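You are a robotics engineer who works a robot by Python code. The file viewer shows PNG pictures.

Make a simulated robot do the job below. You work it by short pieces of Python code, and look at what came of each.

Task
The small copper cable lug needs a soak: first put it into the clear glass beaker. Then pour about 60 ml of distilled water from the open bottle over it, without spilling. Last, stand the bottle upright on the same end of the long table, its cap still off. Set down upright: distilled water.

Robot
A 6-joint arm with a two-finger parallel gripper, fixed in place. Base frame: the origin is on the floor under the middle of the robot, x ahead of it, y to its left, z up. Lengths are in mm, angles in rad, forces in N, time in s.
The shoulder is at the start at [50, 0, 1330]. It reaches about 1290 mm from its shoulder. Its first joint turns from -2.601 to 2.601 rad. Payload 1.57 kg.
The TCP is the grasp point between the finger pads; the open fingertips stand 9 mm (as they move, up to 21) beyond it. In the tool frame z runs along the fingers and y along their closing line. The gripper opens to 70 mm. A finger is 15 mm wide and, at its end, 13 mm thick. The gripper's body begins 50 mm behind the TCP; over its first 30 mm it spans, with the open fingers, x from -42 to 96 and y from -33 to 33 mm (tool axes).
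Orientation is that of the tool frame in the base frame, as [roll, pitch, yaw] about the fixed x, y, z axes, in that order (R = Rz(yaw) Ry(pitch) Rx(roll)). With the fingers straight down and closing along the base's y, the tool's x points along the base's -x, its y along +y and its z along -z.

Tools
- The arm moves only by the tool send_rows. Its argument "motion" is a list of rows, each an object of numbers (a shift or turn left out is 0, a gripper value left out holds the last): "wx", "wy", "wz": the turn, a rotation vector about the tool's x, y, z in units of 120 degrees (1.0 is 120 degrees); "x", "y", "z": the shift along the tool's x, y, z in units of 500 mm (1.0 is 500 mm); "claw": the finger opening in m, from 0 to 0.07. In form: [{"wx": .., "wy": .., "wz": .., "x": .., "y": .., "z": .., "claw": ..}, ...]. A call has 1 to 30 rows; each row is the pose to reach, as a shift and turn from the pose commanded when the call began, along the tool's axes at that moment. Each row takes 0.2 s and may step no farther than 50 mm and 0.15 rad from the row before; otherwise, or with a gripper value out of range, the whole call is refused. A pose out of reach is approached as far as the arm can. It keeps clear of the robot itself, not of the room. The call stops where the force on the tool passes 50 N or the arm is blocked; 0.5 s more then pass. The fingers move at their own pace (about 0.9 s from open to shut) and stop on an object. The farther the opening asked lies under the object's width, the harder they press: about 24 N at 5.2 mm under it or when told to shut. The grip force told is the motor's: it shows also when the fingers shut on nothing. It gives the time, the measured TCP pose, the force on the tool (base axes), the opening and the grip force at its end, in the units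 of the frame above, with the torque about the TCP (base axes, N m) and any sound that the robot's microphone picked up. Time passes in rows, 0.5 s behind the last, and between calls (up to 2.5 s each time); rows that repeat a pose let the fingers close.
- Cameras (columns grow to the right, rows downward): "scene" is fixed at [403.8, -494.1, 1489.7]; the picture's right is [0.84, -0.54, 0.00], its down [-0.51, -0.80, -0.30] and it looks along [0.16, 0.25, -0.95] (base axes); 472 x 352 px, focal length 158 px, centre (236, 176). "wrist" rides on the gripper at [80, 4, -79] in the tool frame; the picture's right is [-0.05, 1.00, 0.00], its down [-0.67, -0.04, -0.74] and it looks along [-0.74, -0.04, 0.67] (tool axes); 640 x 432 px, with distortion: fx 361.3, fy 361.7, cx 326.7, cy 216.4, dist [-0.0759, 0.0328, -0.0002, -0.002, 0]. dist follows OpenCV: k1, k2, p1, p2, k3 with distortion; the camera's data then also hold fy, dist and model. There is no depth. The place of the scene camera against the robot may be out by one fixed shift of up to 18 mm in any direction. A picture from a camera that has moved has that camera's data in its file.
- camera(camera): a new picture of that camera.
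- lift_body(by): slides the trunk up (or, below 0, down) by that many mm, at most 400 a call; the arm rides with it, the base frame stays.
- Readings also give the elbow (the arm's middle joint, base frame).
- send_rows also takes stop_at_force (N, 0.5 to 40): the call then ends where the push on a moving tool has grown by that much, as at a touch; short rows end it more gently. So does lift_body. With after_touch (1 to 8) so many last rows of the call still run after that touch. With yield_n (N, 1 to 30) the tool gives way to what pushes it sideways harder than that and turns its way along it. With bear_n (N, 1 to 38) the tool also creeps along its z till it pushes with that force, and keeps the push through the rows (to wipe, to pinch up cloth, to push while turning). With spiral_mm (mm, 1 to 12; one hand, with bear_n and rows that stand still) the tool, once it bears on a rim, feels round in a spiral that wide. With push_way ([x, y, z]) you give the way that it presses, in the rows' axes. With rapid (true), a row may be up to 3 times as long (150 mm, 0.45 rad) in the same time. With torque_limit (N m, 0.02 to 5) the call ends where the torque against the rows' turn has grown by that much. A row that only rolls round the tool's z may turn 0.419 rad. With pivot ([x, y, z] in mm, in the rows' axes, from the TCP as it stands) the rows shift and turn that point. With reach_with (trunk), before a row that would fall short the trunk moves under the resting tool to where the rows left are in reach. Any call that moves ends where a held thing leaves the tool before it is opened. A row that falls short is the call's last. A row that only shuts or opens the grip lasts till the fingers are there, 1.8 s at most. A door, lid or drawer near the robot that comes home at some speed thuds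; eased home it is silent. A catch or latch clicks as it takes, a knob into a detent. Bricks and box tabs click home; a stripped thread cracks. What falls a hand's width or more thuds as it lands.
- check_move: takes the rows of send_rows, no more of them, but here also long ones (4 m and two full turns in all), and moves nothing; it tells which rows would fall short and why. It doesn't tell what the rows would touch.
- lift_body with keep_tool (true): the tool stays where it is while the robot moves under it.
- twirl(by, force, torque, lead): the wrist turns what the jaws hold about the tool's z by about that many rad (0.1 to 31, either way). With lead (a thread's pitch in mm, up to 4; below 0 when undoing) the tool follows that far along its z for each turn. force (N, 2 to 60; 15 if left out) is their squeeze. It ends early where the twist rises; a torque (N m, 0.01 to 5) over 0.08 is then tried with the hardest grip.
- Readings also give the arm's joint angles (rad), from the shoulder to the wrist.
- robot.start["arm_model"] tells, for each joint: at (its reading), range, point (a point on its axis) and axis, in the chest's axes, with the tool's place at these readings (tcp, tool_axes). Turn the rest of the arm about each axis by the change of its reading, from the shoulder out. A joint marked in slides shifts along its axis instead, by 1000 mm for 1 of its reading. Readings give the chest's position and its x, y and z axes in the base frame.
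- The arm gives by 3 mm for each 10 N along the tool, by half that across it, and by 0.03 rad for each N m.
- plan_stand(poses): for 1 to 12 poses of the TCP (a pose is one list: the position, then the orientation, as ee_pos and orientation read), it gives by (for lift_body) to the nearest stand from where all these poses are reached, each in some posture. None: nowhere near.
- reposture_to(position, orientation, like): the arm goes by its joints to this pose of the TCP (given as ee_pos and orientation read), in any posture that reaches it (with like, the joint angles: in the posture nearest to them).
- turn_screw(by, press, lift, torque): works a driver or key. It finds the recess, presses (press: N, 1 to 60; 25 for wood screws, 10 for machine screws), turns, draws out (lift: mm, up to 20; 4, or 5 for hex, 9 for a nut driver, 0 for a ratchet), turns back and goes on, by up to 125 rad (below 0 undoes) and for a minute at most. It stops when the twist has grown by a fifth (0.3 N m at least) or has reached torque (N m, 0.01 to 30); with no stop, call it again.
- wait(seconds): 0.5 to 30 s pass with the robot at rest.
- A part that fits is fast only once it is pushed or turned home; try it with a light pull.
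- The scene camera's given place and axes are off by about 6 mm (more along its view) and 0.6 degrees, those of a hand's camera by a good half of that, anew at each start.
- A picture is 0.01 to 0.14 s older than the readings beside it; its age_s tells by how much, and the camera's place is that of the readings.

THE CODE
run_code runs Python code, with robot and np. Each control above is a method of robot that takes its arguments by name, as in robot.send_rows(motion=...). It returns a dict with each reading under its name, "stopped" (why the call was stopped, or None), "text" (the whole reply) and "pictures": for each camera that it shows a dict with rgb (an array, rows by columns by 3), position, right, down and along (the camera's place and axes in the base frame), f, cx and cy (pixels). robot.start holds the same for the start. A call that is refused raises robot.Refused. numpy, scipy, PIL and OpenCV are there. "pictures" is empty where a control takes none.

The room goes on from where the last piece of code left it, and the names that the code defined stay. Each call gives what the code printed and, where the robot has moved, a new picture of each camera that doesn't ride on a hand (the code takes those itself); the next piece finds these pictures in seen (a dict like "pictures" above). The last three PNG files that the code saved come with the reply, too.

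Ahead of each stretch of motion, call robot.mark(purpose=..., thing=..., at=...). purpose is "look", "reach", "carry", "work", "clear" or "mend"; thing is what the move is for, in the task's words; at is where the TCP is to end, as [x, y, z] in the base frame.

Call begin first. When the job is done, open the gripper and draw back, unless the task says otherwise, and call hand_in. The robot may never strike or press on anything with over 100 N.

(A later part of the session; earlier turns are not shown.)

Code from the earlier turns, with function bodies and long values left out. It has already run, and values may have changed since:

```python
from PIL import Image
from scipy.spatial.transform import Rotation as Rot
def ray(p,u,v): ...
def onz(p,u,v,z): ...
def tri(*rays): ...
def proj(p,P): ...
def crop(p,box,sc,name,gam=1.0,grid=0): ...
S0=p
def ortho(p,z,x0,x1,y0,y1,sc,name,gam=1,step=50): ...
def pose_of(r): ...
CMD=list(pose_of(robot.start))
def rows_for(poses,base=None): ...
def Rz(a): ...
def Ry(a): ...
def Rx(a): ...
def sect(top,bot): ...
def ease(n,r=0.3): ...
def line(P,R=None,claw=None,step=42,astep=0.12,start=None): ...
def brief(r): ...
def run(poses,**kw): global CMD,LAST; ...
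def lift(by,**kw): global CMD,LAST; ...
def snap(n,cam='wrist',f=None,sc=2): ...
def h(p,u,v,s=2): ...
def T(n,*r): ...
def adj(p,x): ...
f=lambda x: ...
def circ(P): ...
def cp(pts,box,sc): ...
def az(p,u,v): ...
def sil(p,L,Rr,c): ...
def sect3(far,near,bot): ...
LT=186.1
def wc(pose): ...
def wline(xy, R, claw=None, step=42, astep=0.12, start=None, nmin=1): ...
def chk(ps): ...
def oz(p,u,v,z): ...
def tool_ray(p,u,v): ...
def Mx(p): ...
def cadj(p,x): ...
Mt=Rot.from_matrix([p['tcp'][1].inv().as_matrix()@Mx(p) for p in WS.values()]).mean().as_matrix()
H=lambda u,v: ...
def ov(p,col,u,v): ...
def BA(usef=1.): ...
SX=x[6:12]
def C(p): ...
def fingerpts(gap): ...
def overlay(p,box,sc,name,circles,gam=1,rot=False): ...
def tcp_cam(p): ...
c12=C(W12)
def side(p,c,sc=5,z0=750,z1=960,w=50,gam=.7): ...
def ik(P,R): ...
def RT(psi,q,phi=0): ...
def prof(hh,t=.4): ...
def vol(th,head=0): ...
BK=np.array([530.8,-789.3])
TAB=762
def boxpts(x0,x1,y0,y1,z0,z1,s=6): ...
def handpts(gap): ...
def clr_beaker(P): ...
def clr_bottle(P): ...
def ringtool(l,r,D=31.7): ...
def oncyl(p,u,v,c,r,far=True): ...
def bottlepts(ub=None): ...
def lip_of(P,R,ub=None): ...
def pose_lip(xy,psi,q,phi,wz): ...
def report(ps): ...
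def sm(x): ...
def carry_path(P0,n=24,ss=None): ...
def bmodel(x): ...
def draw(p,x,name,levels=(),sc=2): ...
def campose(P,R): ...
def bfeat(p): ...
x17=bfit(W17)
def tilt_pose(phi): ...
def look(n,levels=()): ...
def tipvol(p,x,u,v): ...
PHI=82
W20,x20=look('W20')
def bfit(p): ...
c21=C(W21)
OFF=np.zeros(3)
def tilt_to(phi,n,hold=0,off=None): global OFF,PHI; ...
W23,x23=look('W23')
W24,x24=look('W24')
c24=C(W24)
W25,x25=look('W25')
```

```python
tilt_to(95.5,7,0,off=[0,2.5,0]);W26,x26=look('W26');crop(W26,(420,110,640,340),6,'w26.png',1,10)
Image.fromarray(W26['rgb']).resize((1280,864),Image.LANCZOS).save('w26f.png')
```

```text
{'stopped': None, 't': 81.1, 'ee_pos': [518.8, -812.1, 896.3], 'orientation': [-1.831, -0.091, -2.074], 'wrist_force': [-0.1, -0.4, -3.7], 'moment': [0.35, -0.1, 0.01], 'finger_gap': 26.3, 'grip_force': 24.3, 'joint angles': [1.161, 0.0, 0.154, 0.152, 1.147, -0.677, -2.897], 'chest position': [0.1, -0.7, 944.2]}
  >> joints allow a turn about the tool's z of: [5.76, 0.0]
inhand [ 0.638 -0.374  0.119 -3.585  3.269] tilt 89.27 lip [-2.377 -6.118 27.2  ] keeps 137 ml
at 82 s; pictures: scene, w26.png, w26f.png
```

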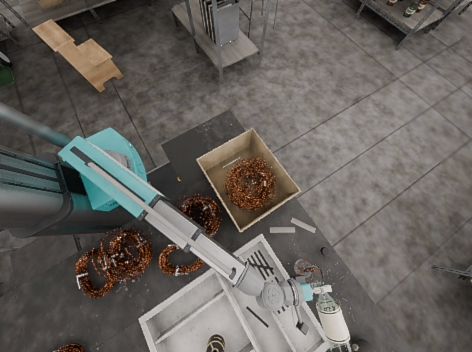

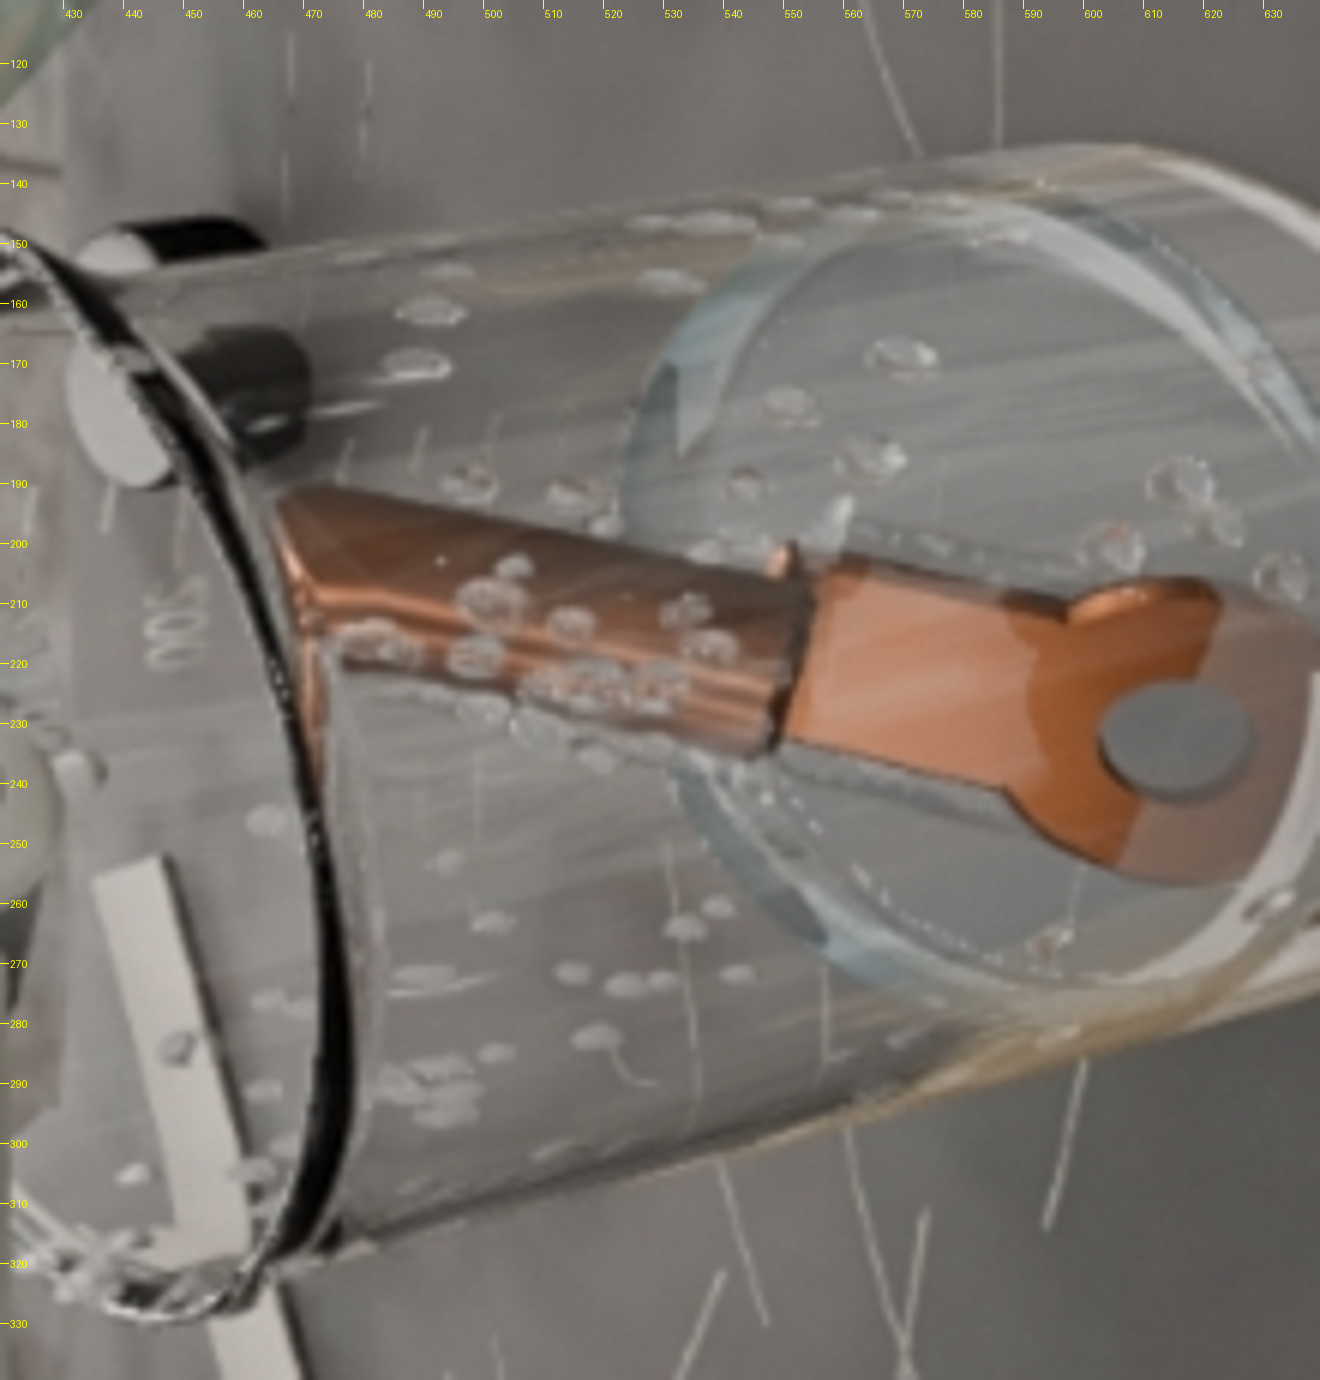

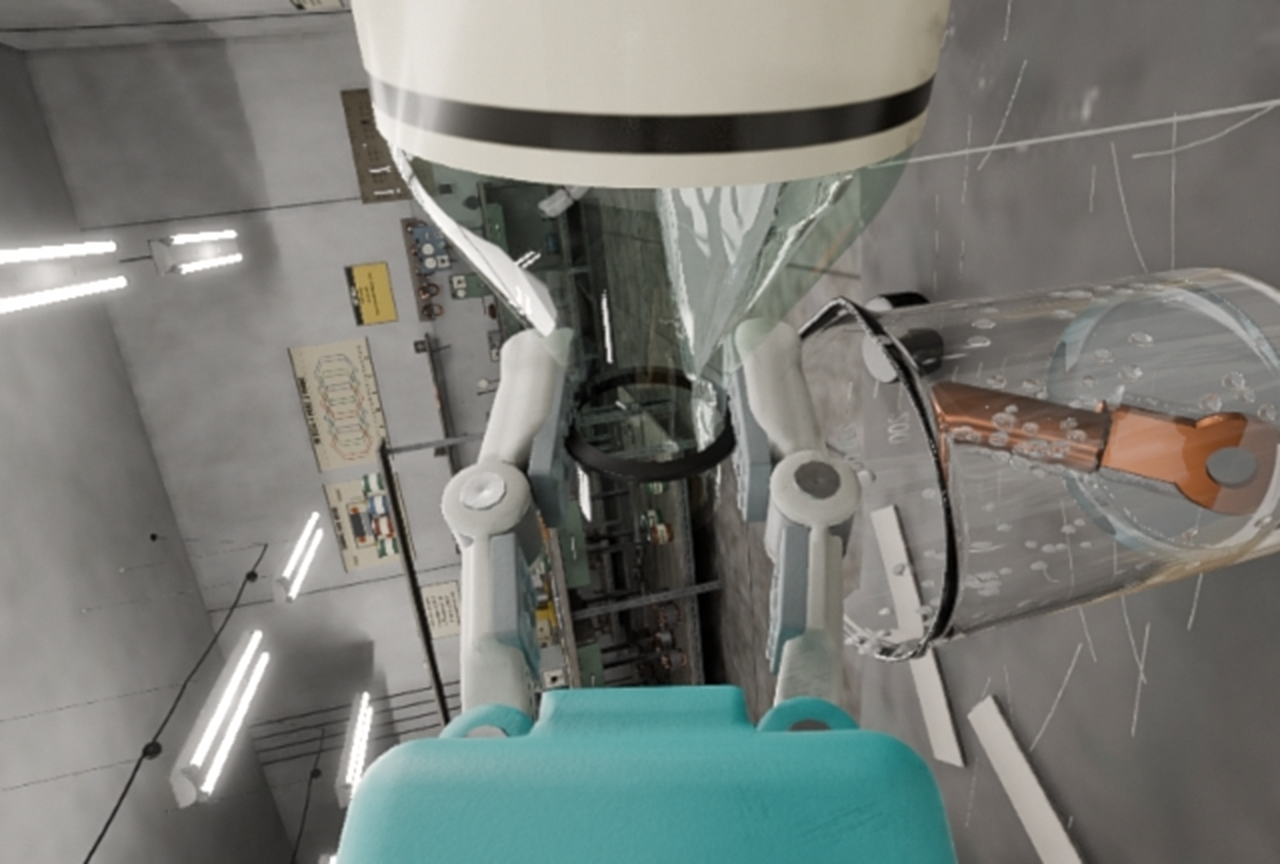

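```python
W27,x27=look('W27');crop(W27,(490,130,640,290),9,'w27.png',1,5)
c27=C(W27);c20=C(W20)
# refine this view on the beaker's own marks
marks={150:(477.5,186.5),125:(489.5,184.5),100:(501.5,182.5)}
for ml,uv in marks.items(): print(ml,oncyl(c27,*uv,BK,33))
for uv in [(531,167),(524.5,180),(523,192),(532,240),(545,260),(560,271)]: print('far edge',oncyl(c27,*uv,BK,32))
for uv in [(610,149),(625,162),(638,178)]: print('near edge',oncyl(c27,*uv,BK,32,False))
for uv in [(552,180),(553,168),(565,239),(580,257)]: print('floor far',oncyl(c21,*uv,BK,32))
for ml,uv in {75:(517,180),50:(528.5,178),25:(539.5,176)}.items(): print(ml,oncyl(c21,*uv,BK,33))
T('lug hole',h(c12,652,50),ray(c21,622,230.5))
T('lug hole',h(c12,652,50),ray(c27,615,233))
```

```text
inhand [ 0.638 -0.374  0.119 -3.581  3.249] tilt 89.29 lip [-2.38  -6.022 27.192] keeps 137 ml
150 [ 562.773 -797.469  804.184]
125 [ 562.783 -797.429  796.762]
100 [ 562.793 -797.388  789.17 ]
far edge [ 559.037 -804.355  773.951]
far edge [ 561.893 -796.867  774.919]
far edge [ 562.795 -789.851  774.474]
far edge [ 552.169 -765.48   775.646]
far edge [ 540.626 -758.846  777.232]
far edge [ 530.522 -757.301  777.583]
near edge [ 518.132 -818.686  772.92 ]
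near edge [ 510.935 -814.387  773.252]
near edge [ 505.436 -808.81   772.556]
floor far [ 562.585 -793.003  759.38 ]
floor far [ 560.835 -800.342  760.974]
floor far [ 548.955 -762.948  761.439]
floor far [ 536.716 -757.852  763.732]
75 [ 562.864 -797.102  782.59 ]
50 [ 562.923 -796.858  775.063]
25 [ 562.966 -796.673  767.73 ]
lug hole [ 509.556 -784.377  774.176] [0.1 0.1]
lug hole [ 509.56  -784.413  774.014] [0. 0.]
at 82 s; pictures: w27.png
```

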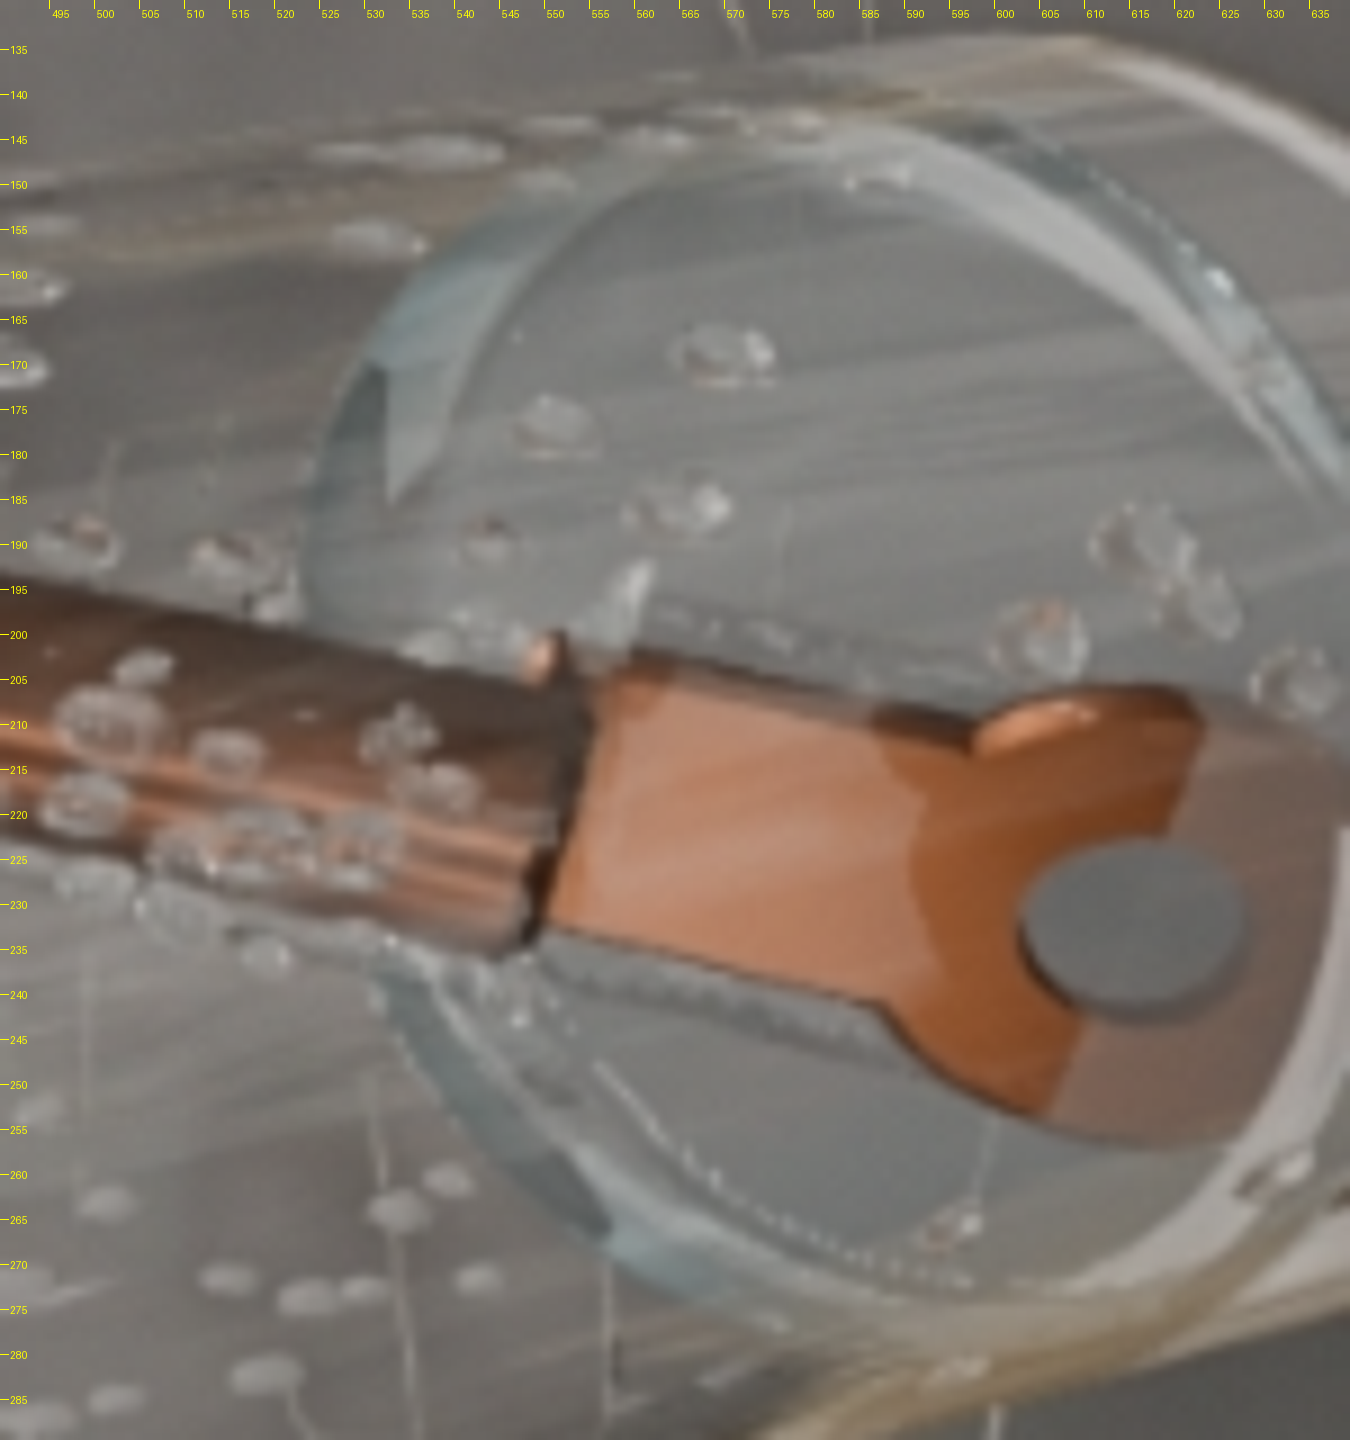

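```python
tilt_to(96.25,4,8);W28,x28=look('W28');crop(W28,(420,110,640,340),6,'w28.png',1,10)
```

```text
{'stopped': None, 't': 84.1, 'ee_pos': [518.4, -811.7, 896.6], 'orientation': [-1.84, -0.107, -2.068], 'wrist_force': [-0.1, 0.3, -3.7], 'mean force': [0.01, -0.01, -3.51], 'moment': [0.3, -0.08, 0.04], 'finger_gap': 26.3, 'grip_force': 23.8, 'joint angles': [1.162, 0.0, 0.155, 0.152, 1.141, -0.684, -2.909], 'chest position': [0.4, -0.4, 946.1]}
  >> joints allow a turn about the tool's z of: [5.934, 0.0]
inhand [ 0.638 -0.374  0.119 -3.608  3.257] tilt 90.00 lip [-1.999 -6.825 27.71 ] keeps 125 ml
at 85 s; pictures: scene, w28.png
```

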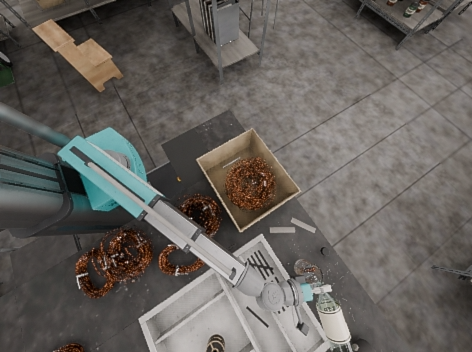

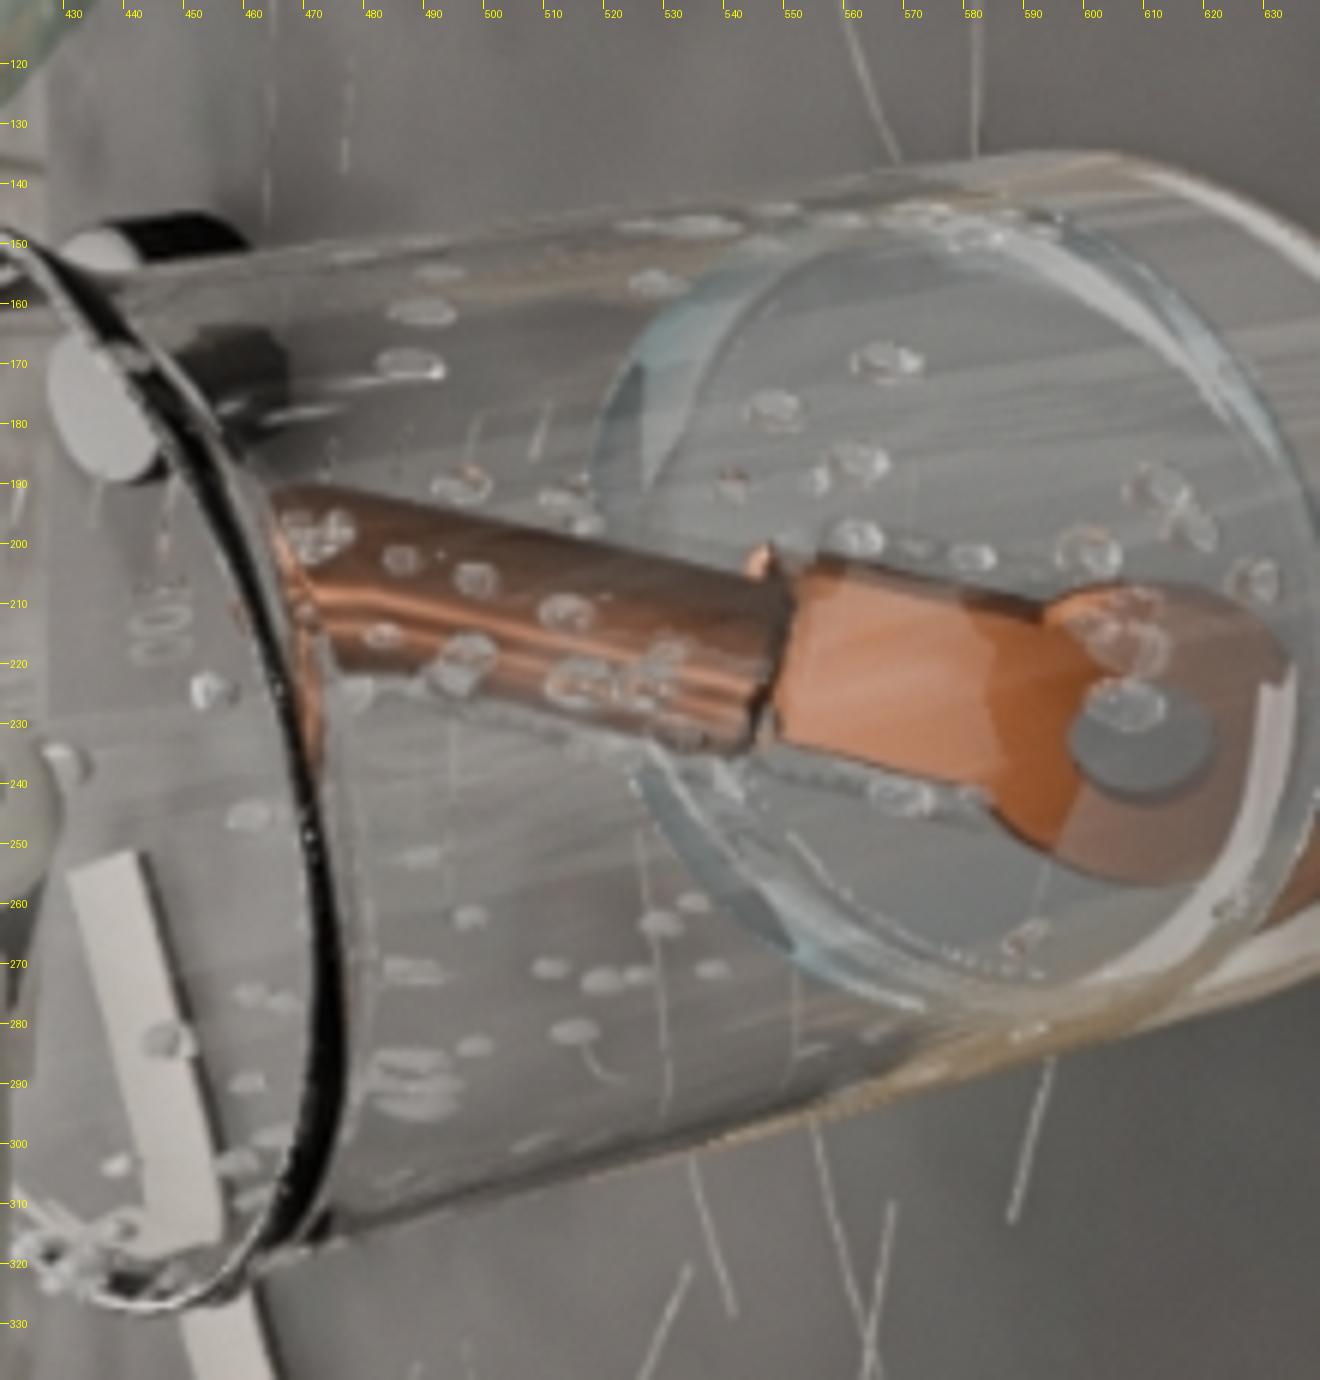

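```python
r=robot.wait(seconds=2.5);LAST=r;brief(r)
W29,x29=look('W29');crop(W29,(420,110,640,340),6,'w29.png',1,10)
```

```text
{'stopped': None, 't': 89.8, 'ee_pos': [518.4, -811.7, 896.6], 'orientation': [-1.84, -0.107, -2.068], 'wrist_force': [0.4, -0.2, -4.0], 'mean force': [0.04, -0.01, -3.64], 'moment': [0.33, -0.13, 0.0], 'finger_gap': 26.3, 'grip_force': 23.7, 'joint angles': [1.162, 0.0, 0.155, 0.152, 1.141, -0.684, -2.909], 'chest position': [0.4, -0.4, 946.1]}
inhand [ 0.638 -0.374  0.119 -3.648  3.252] tilt 90.00 lip [-2.011 -6.828 27.703] keeps 125 ml
at 90 s; pictures: scene, w29.png
```

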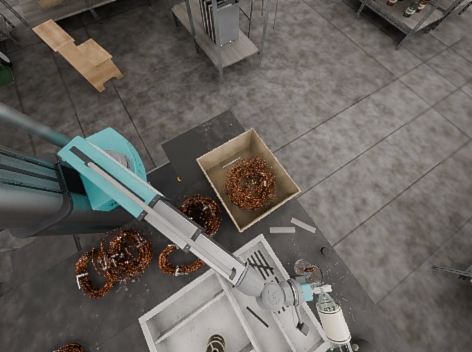

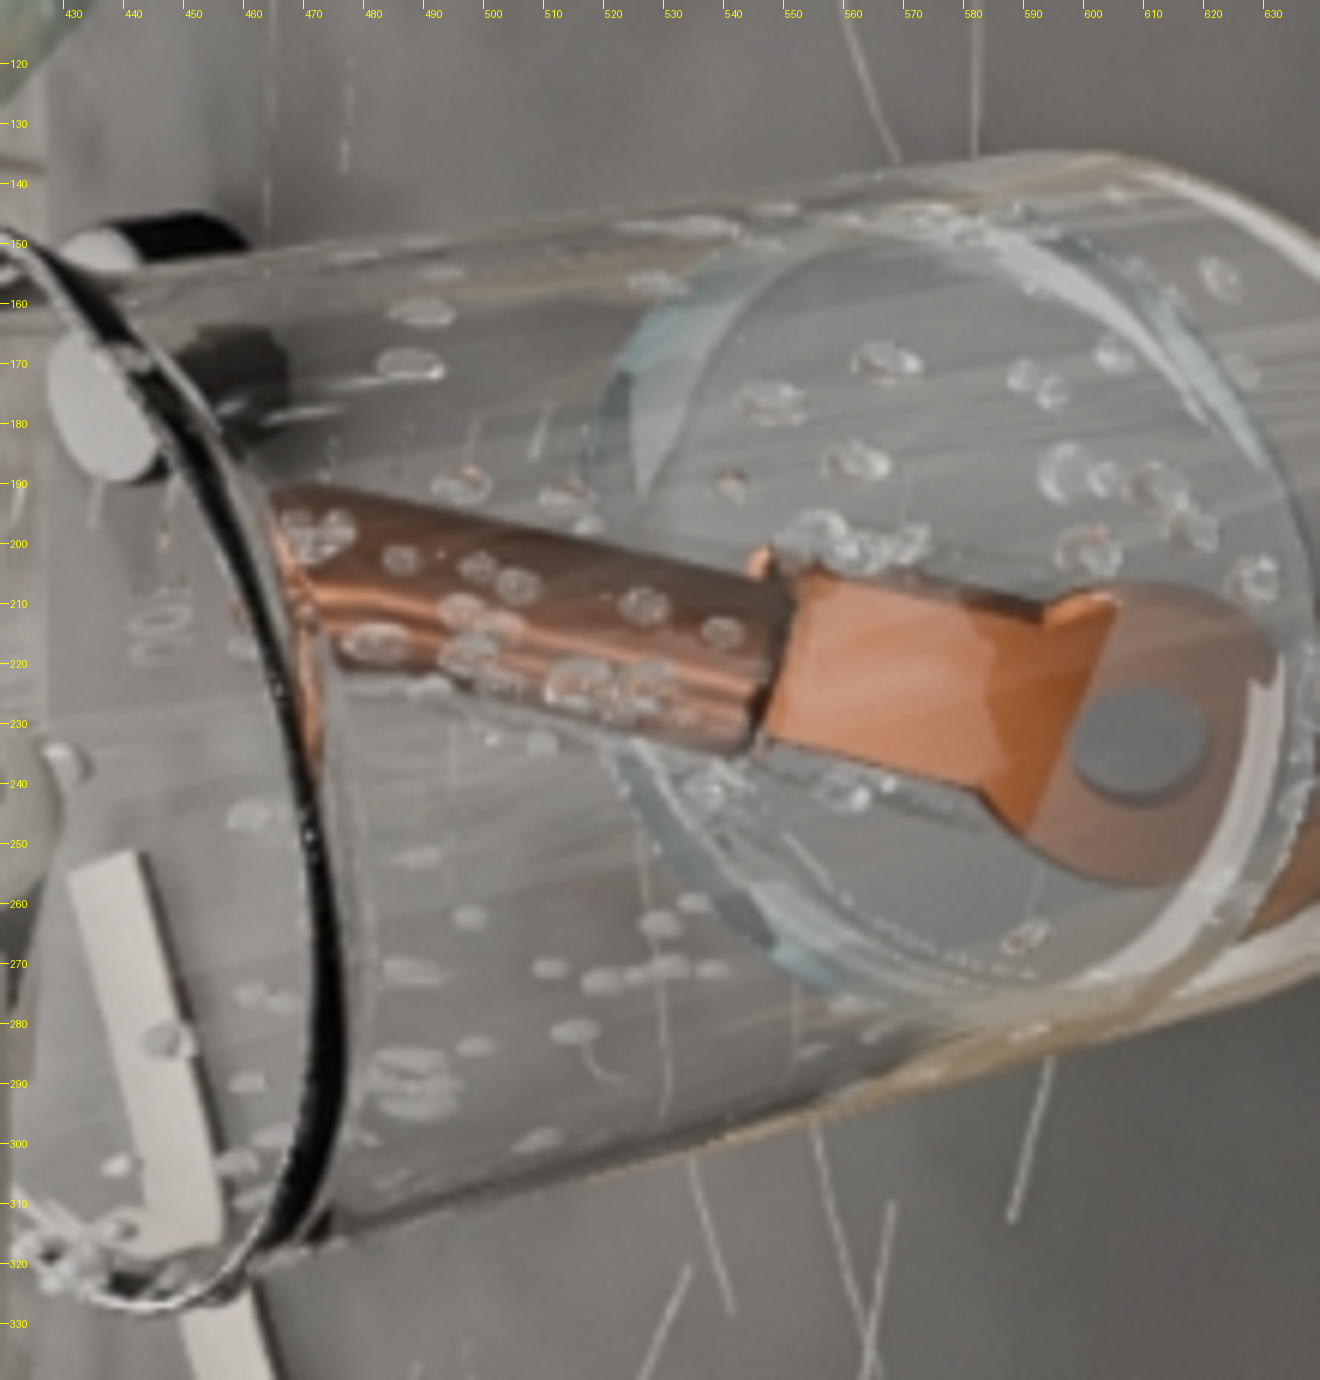

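```python
tilt_to(96.55,2,18);W30,x30=look('W30');crop(W30,(420,110,640,340),6,'w30.png',1,10)
```

```text
{'stopped': None, 't': 93.8, 'ee_pos': [519.3, -811.8, 896.3], 'orientation': [-1.838, -0.113, -2.066], 'wrist_force': [0.3, 0.4, -3.6], 'mean force': [-0.02, -0.09, -3.53], 'moment': [0.29, -0.09, -0.01], 'finger_gap': 26.3, 'grip_force': 23.6, 'joint angles': [1.161, 0.0, 0.155, 0.152, 1.143, -0.681, -2.918], 'chest position': [0.4, -0.4, 946.1]}
  >> joints allow a turn about the tool's z of: [5.934, 0.0]
inhand [ 0.638 -0.374  0.119 -3.673  3.262] tilt 90.40 lip [-3.457 -6.294 28.253] keeps 118 ml
at 94 s; pictures: scene, w30.png
```

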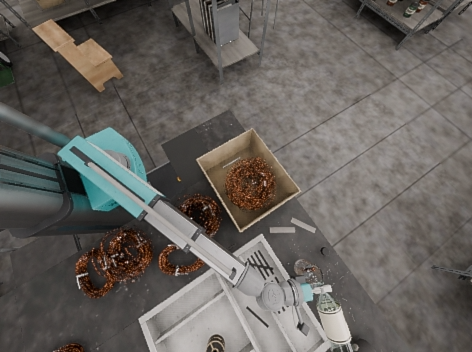

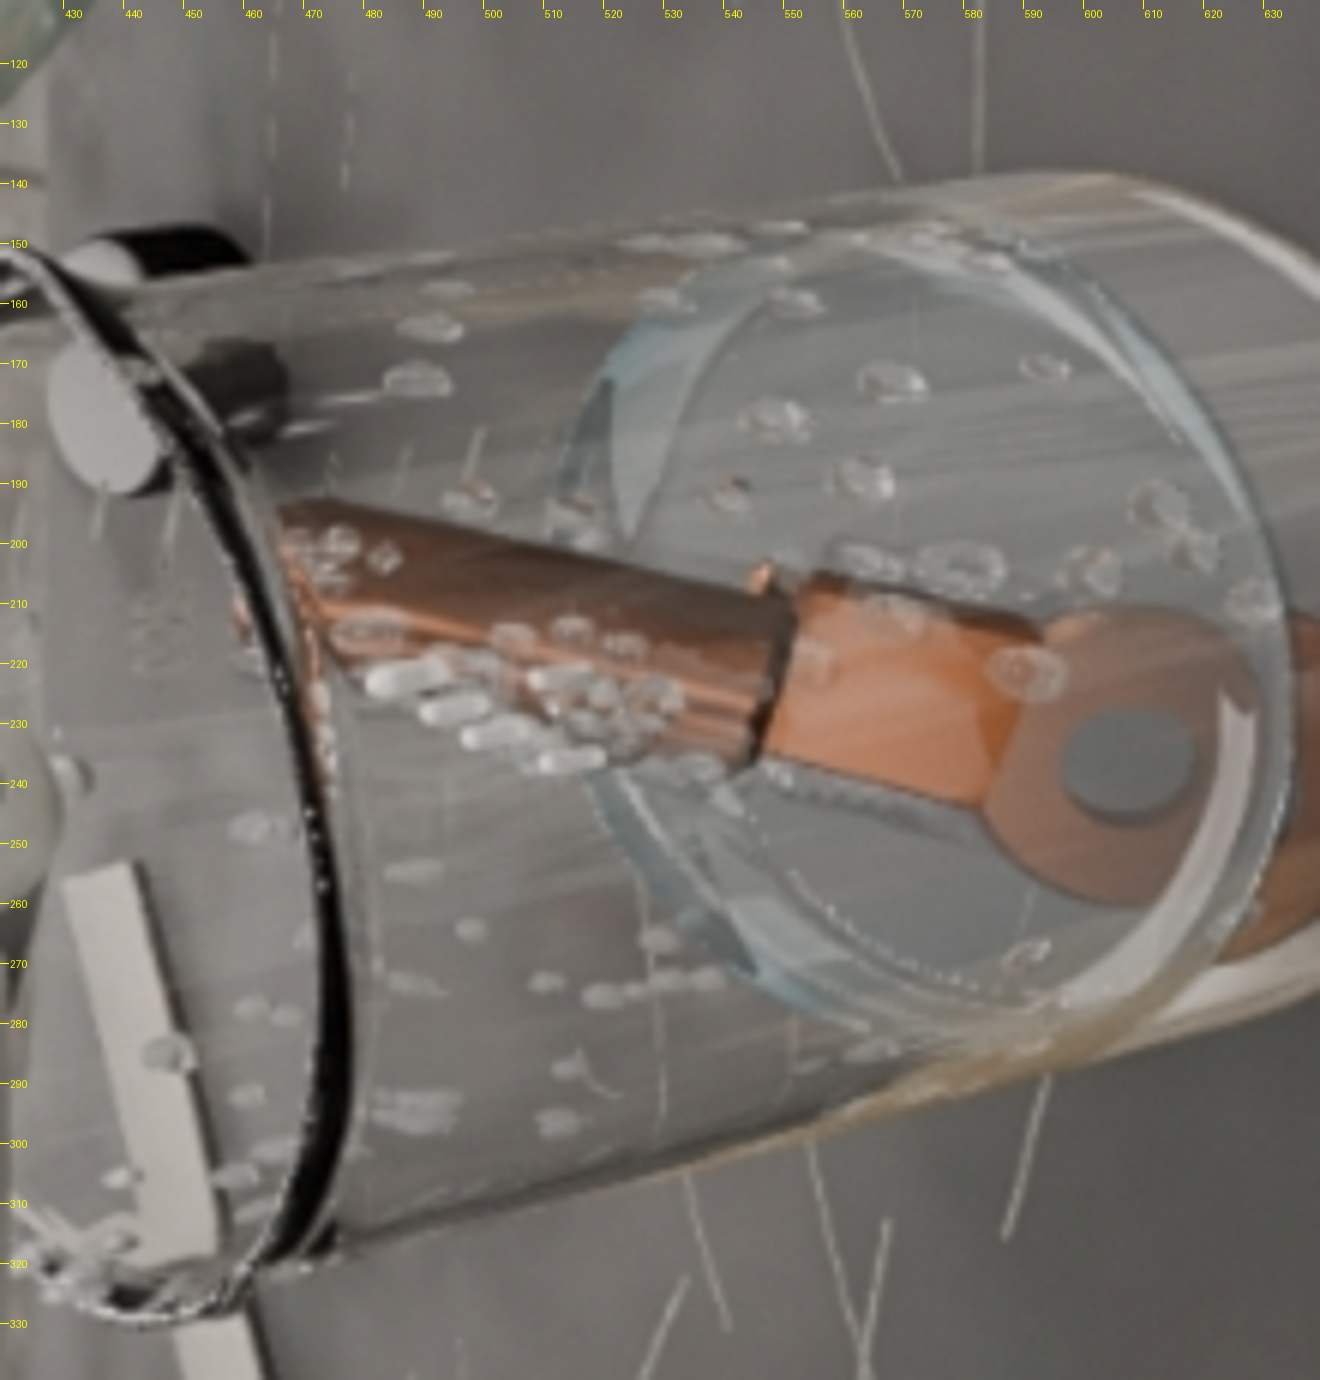

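```python
tilt_to(60,16,0,off=[0,0,0]);W31,x31=look('W31')
robot.mark(purpose='carry',thing='open bottle of distilled water',at=[612,-907,925])
lift(36);W32,x32=look('W32');Image.fromarray(W31['rgb']).resize((1280,864),Image.LANCZOS).save('w31.png')
```

```text
{'stopped': None, 't': 100.6, 'ee_pos': [509.7, -829.6, 903.6], 'orientation': [-1.825, 0.504, -2.222], 'wrist_force': [-0.1, 0.0, -4.3], 'moment': [0.27, -0.1, 0.04], 'finger_gap': 26.3, 'grip_force': 23.4, 'joint angles': [1.182, 0.0, 0.161, 0.157, 1.216, -0.688, -2.346], 'chest position': [1.0, -0.0, 944.3]}
  >> joints allow a turn about the tool's z of: [5.236, -0.524]
inhand [ 0.638 -0.374  0.119 -3.733  3.253] tilt 55.78 lip [ -9.08  -21.397  45.976] keeps 475 ml
{'stopped': None, 't': 101.7, 'ee_pos': [510.8, -830.7, 939.5], 'orientation': [-1.824, 0.502, -2.221], 'wrist_force': [-0.3, -0.1, -3.6], 'moment': [0.27, -0.11, -0.01], 'finger_gap': 26.3, 'grip_force': 23.7, 'joint angles': [1.182, 0.0, 0.161, 0.157, 1.218, -0.688, -2.347], 'chest position': [0.5, -0.5, 980.7]}
inhand [ 0.638 -0.374  0.119 -3.734  3.289] tilt 55.87 lip [ -7.076 -21.287  82.868] keeps 475 ml
at 102 s; pictures: scene, w31.png
```

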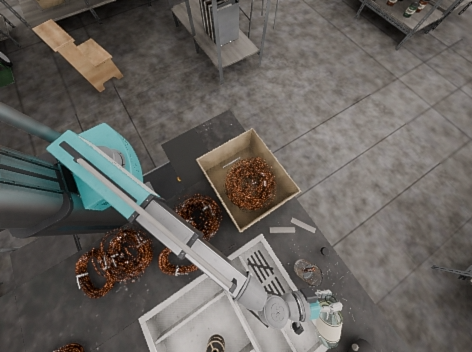

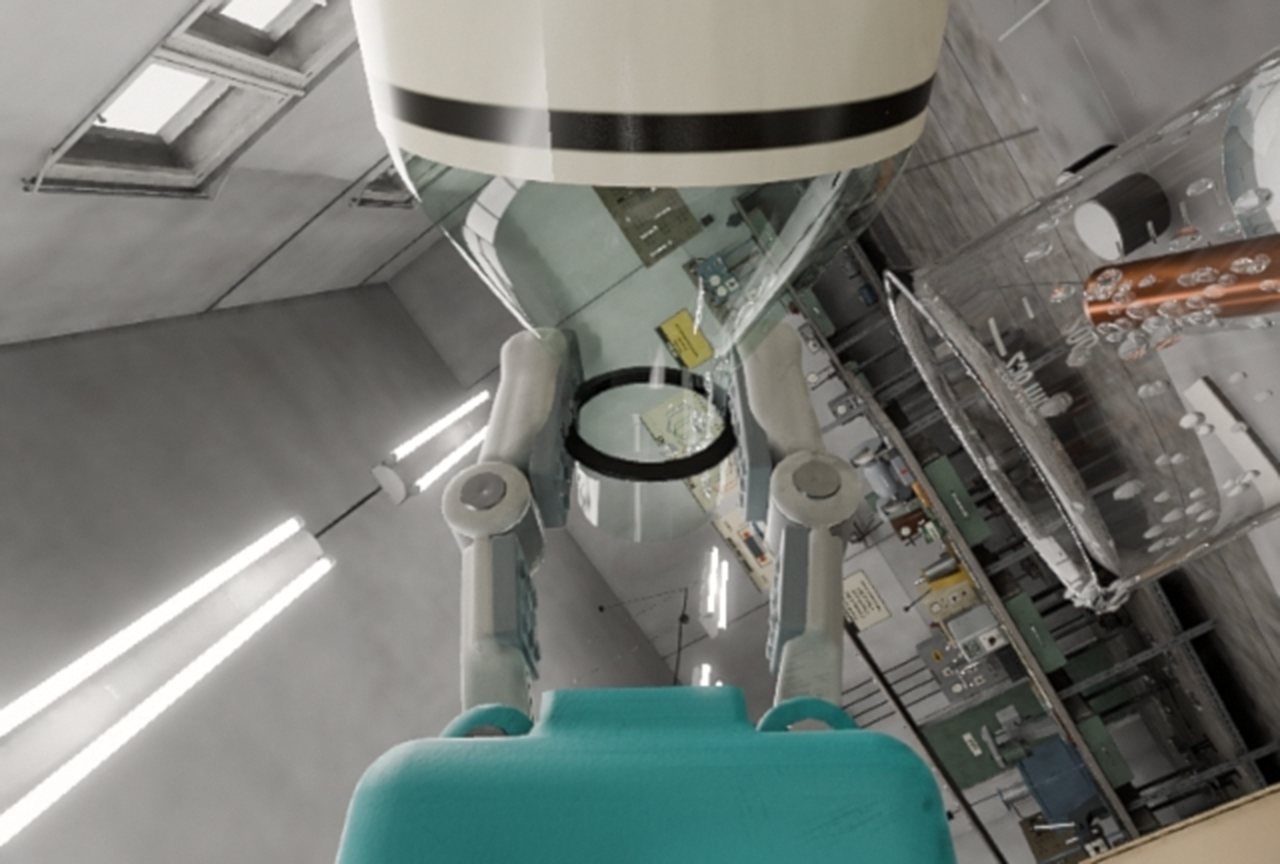

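```python
UBN=bmodel(x32-x17)[1];BP=bottlepts(UBN);print(UBN)
WZ=wc(CMD)[2];P1=CMD[0][:2].copy();P0=np.array([608,-907.]);Pm=np.array([510,-920.]);ps=[]
for t in ease(24,.35):
    s=1-t;xy=(1-s)**2*P0+2*s*(1-s)*Pm+s*s*P1;s=max(s,0)
    R=RT(-12-18*s,10.8+2.2*s**3,2+58*s**1.6);ps.append((np.r_[xy,WZ+R.apply([0,0,LT])[2]],R,None))
report(ps[::3]+ps[-1:]);print(lip_of(*ps[-1][:2],UBN))
ok=lip_of(*ps[-1][:2],UBN)[1]<2 and min((P+R.apply(BP))[:,2].min() for P,R,_ in ps)>TAB+8
if ok and chk(ps):
    run(ps);W33,x33=look('W33');draw(W33,x33,'o33.png')
    print(Rot.from_matrix(Mx(W33)@Mt.T).apply(bmodel(x33-x17)[1]))
```

```text
[-0.981 -0.057 -0.188]
[ 508. -827.  939.] lip [ -9. -20.  82.] tilt 58.8 az 61 bk 40 53 tab 55 108 [  1.18 795.49   1.21  -0.69  -2.33 980.68]
[ 509. -840.  940.] lip [ -8. -33.  86.] tilt 52.2 az 61 bk 44 57 tab 44 100 [  1.19 810.64   1.24  -0.72  -2.24 980.68]
[ 514. -862.  943.] lip [ -4. -56.  92.] tilt 40.5 az 61 bk 51 67 tab 29 88 [  1.2  837.96   1.27  -0.77  -2.07 980.68]
[ 524. -883.  944.] lip [  6. -77.  99.] tilt 28.3 az 61 bk 56 67 tab 19 80 [  1.21 867.28   1.3   -0.83  -1.88 980.68]
[ 540. -897.  945.] lip [ 21. -94. 103.] tilt 18.0 az 59 bk 59 65 tab 16 78 [  1.21 893.53   1.32  -0.87  -1.72 980.68]
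[ 561. -906.  946.] lip [  42. -107.  106.] tilt 10.0 az 52 bk 61 54 tab 17 78 [  1.2  916.55   1.33  -0.91  -1.59 980.68]
[ 586. -909.  946.] lip [  65. -116.  108.] tilt 5.4 az 33 bk 65 44 tab 19 80 [  1.18 935.17   1.34  -0.94  -1.5  980.68]
[ 604. -907.  946.] lip [  82. -117.  108.] tilt 4.2 az 17 bk 70 39 tab 19 81 [  1.16 946.01   1.34  -0.96  -1.47 980.68]
[ 608. -907.  946.] lip [  86. -117.  108.] tilt 4.2 az 16 bk 72 38 tab 19 81 [  1.16 948.12   1.34  -0.96  -1.47 980.68]
(array([ 610.937, -909.484,  963.816]), np.float64(1.2843425185947581), np.float64(-103.54812320065544))
24 every row is in reach
{'stopped': None, 't': 107.0, 'ee_pos': [609.8, -910.2, 946.1], 'orientation': [-2.946, 1.373, 3.129], 'wrist_force': [-0.8, 0.6, -3.5], 'moment': [-0.01, -0.01, 0.02], 'finger_gap': 26.3, 'grip_force': 24.0, 'joint angles': [1.159, 0.0, 0.237, 0.234, 1.335, -0.962, -1.473], 'chest position': [0.4, -0.7, 982.9]}
  >> joints allow a turn about the tool's z of: [4.363, -1.396]
inhand [ 0.638 -0.374  0.119 -4.012  2.577] tilt 0.28 lip [  82.126 -121.483  110.079] keeps 484 ml
[-0.001 -0.005  1.   ]
at 107 s; pictures: scene, o33.png
```

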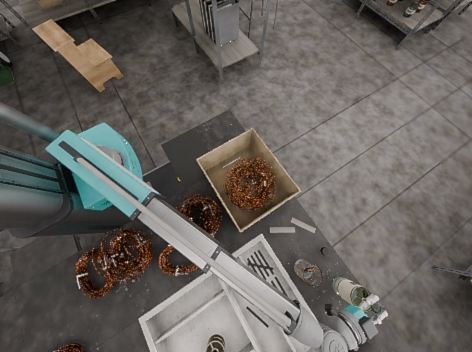

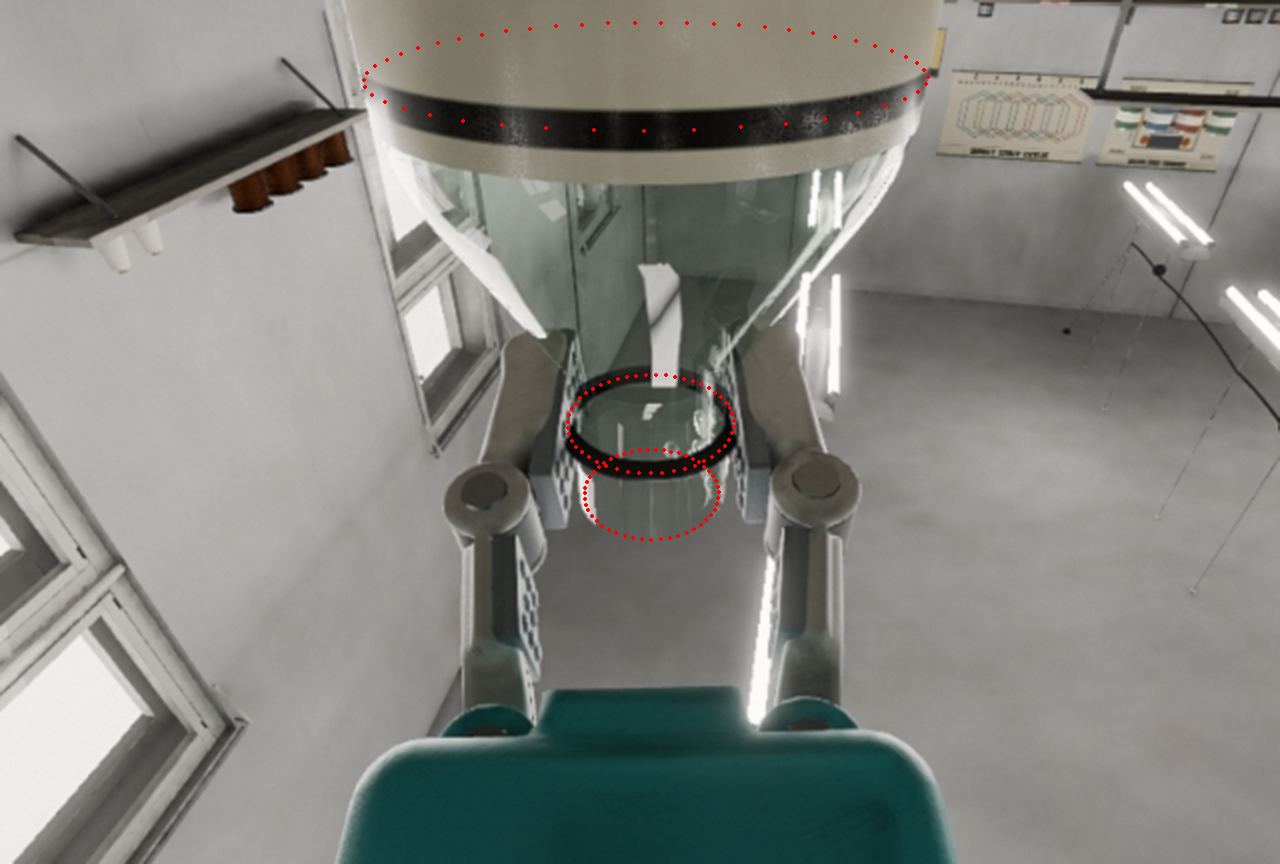

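```python
r=lift(-22,stop_at_force=3.5)
```

```text
{'stopped': 'the force on the tool changed by as much as was asked; the commanded pose is now the measured one', 't': 109.0, 'ee_pos': [608.5, -911.0, 927.5], 'orientation': [-2.943, 1.376, 3.133], 'wrist_force': [-1.1, 0.1, -3.7], 'moment': [0.01, 0.02, -0.02], 'finger_gap': 26.3, 'grip_force': 24.2, 'joint angles': [1.159, 0.0, 0.237, 0.234, 1.337, -0.962, -1.475], 'chest position': [-0.1, -1.7, 963.7]}
  >> stopped: the force on the tool changed by as much as was asked; the commanded pose is now the measured one
at 109 s; pictures: scene
```

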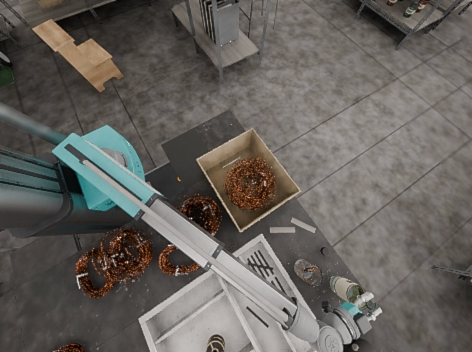

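```python
r=lift(-2)
```

```text
{'stopped': None, 't': 109.5, 'ee_pos': [608.3, -910.7, 927.1], 'orientation': [-2.931, 1.377, -3.138], 'wrist_force': [-0.7, -0.3, 4.6], 'moment': [-0.07, 0.03, 0.0], 'finger_gap': 26.3, 'grip_force': 24.0, 'joint angles': [1.159, 0.0, 0.237, 0.234, 1.34, -0.96, -1.477], 'chest position': [0.5, -0.7, 962.0]}
at 110 s; pictures: scene
```

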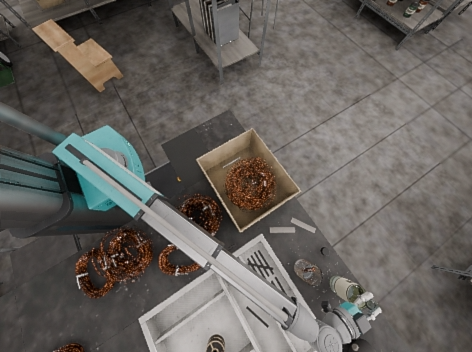

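```python
robot.mark(purpose='clear',thing='open bottle of distilled water',at=[609,-911,1086])
r=run([(CMD[0],CMD[1],60)])
W34=snap('W34')
if r['finger_gap']>50:
    lift(160)
S5=snap('S5','scene')
b=(265,215,400,330)
Image.fromarray(np.hstack([np.array(crop(p,b,7,'t.tif',.75,10)) for p in (S0,S5)])).save('final.png')
Image.fromarray(np.hstack([np.array(ortho(adj(p,SX),770,-260,740,-1100,-150,1,'t.tif',.8,100)) for p in (S0,S5)])).save('final2.png')
```

```text
{'stopped': None, 't': 111.8, 'ee_pos': [607.9, -909.8, 927.0], 'orientation': [-2.925, 1.38, -3.133], 'wrist_force': [0.0, 0.2, 0.2], 'mean force': [-0.19, 0.16, -0.29], 'moment': [-0.01, 0.02, 0.03], 'finger_gap': 59.8, 'grip_force': 0.0, 'joint angles': [1.159, 0.0, 0.236, 0.234, 1.342, -0.96, -1.48], 'chest position': [0.7, -1.1, 962.0]}
  >> joints allow a turn about the tool's z of: [4.363, -1.396]
{'stopped': None, 't': 114.2, 'ee_pos': [608.4, -908.7, 1087.4], 'orientation': [-2.925, 1.38, -3.135], 'wrist_force': [-0.2, -0.5, 0.1], 'moment': [-0.03, 0.01, 0.0], 'finger_gap': 59.8, 'grip_force': 0.1, 'joint angles': [1.159, 0.0, 0.236, 0.234, 1.342, -0.96, -1.48], 'chest position': [0.4, 0.1, 1121.3]}
at 114 s; pictures: scene, final.png, final2.png
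```

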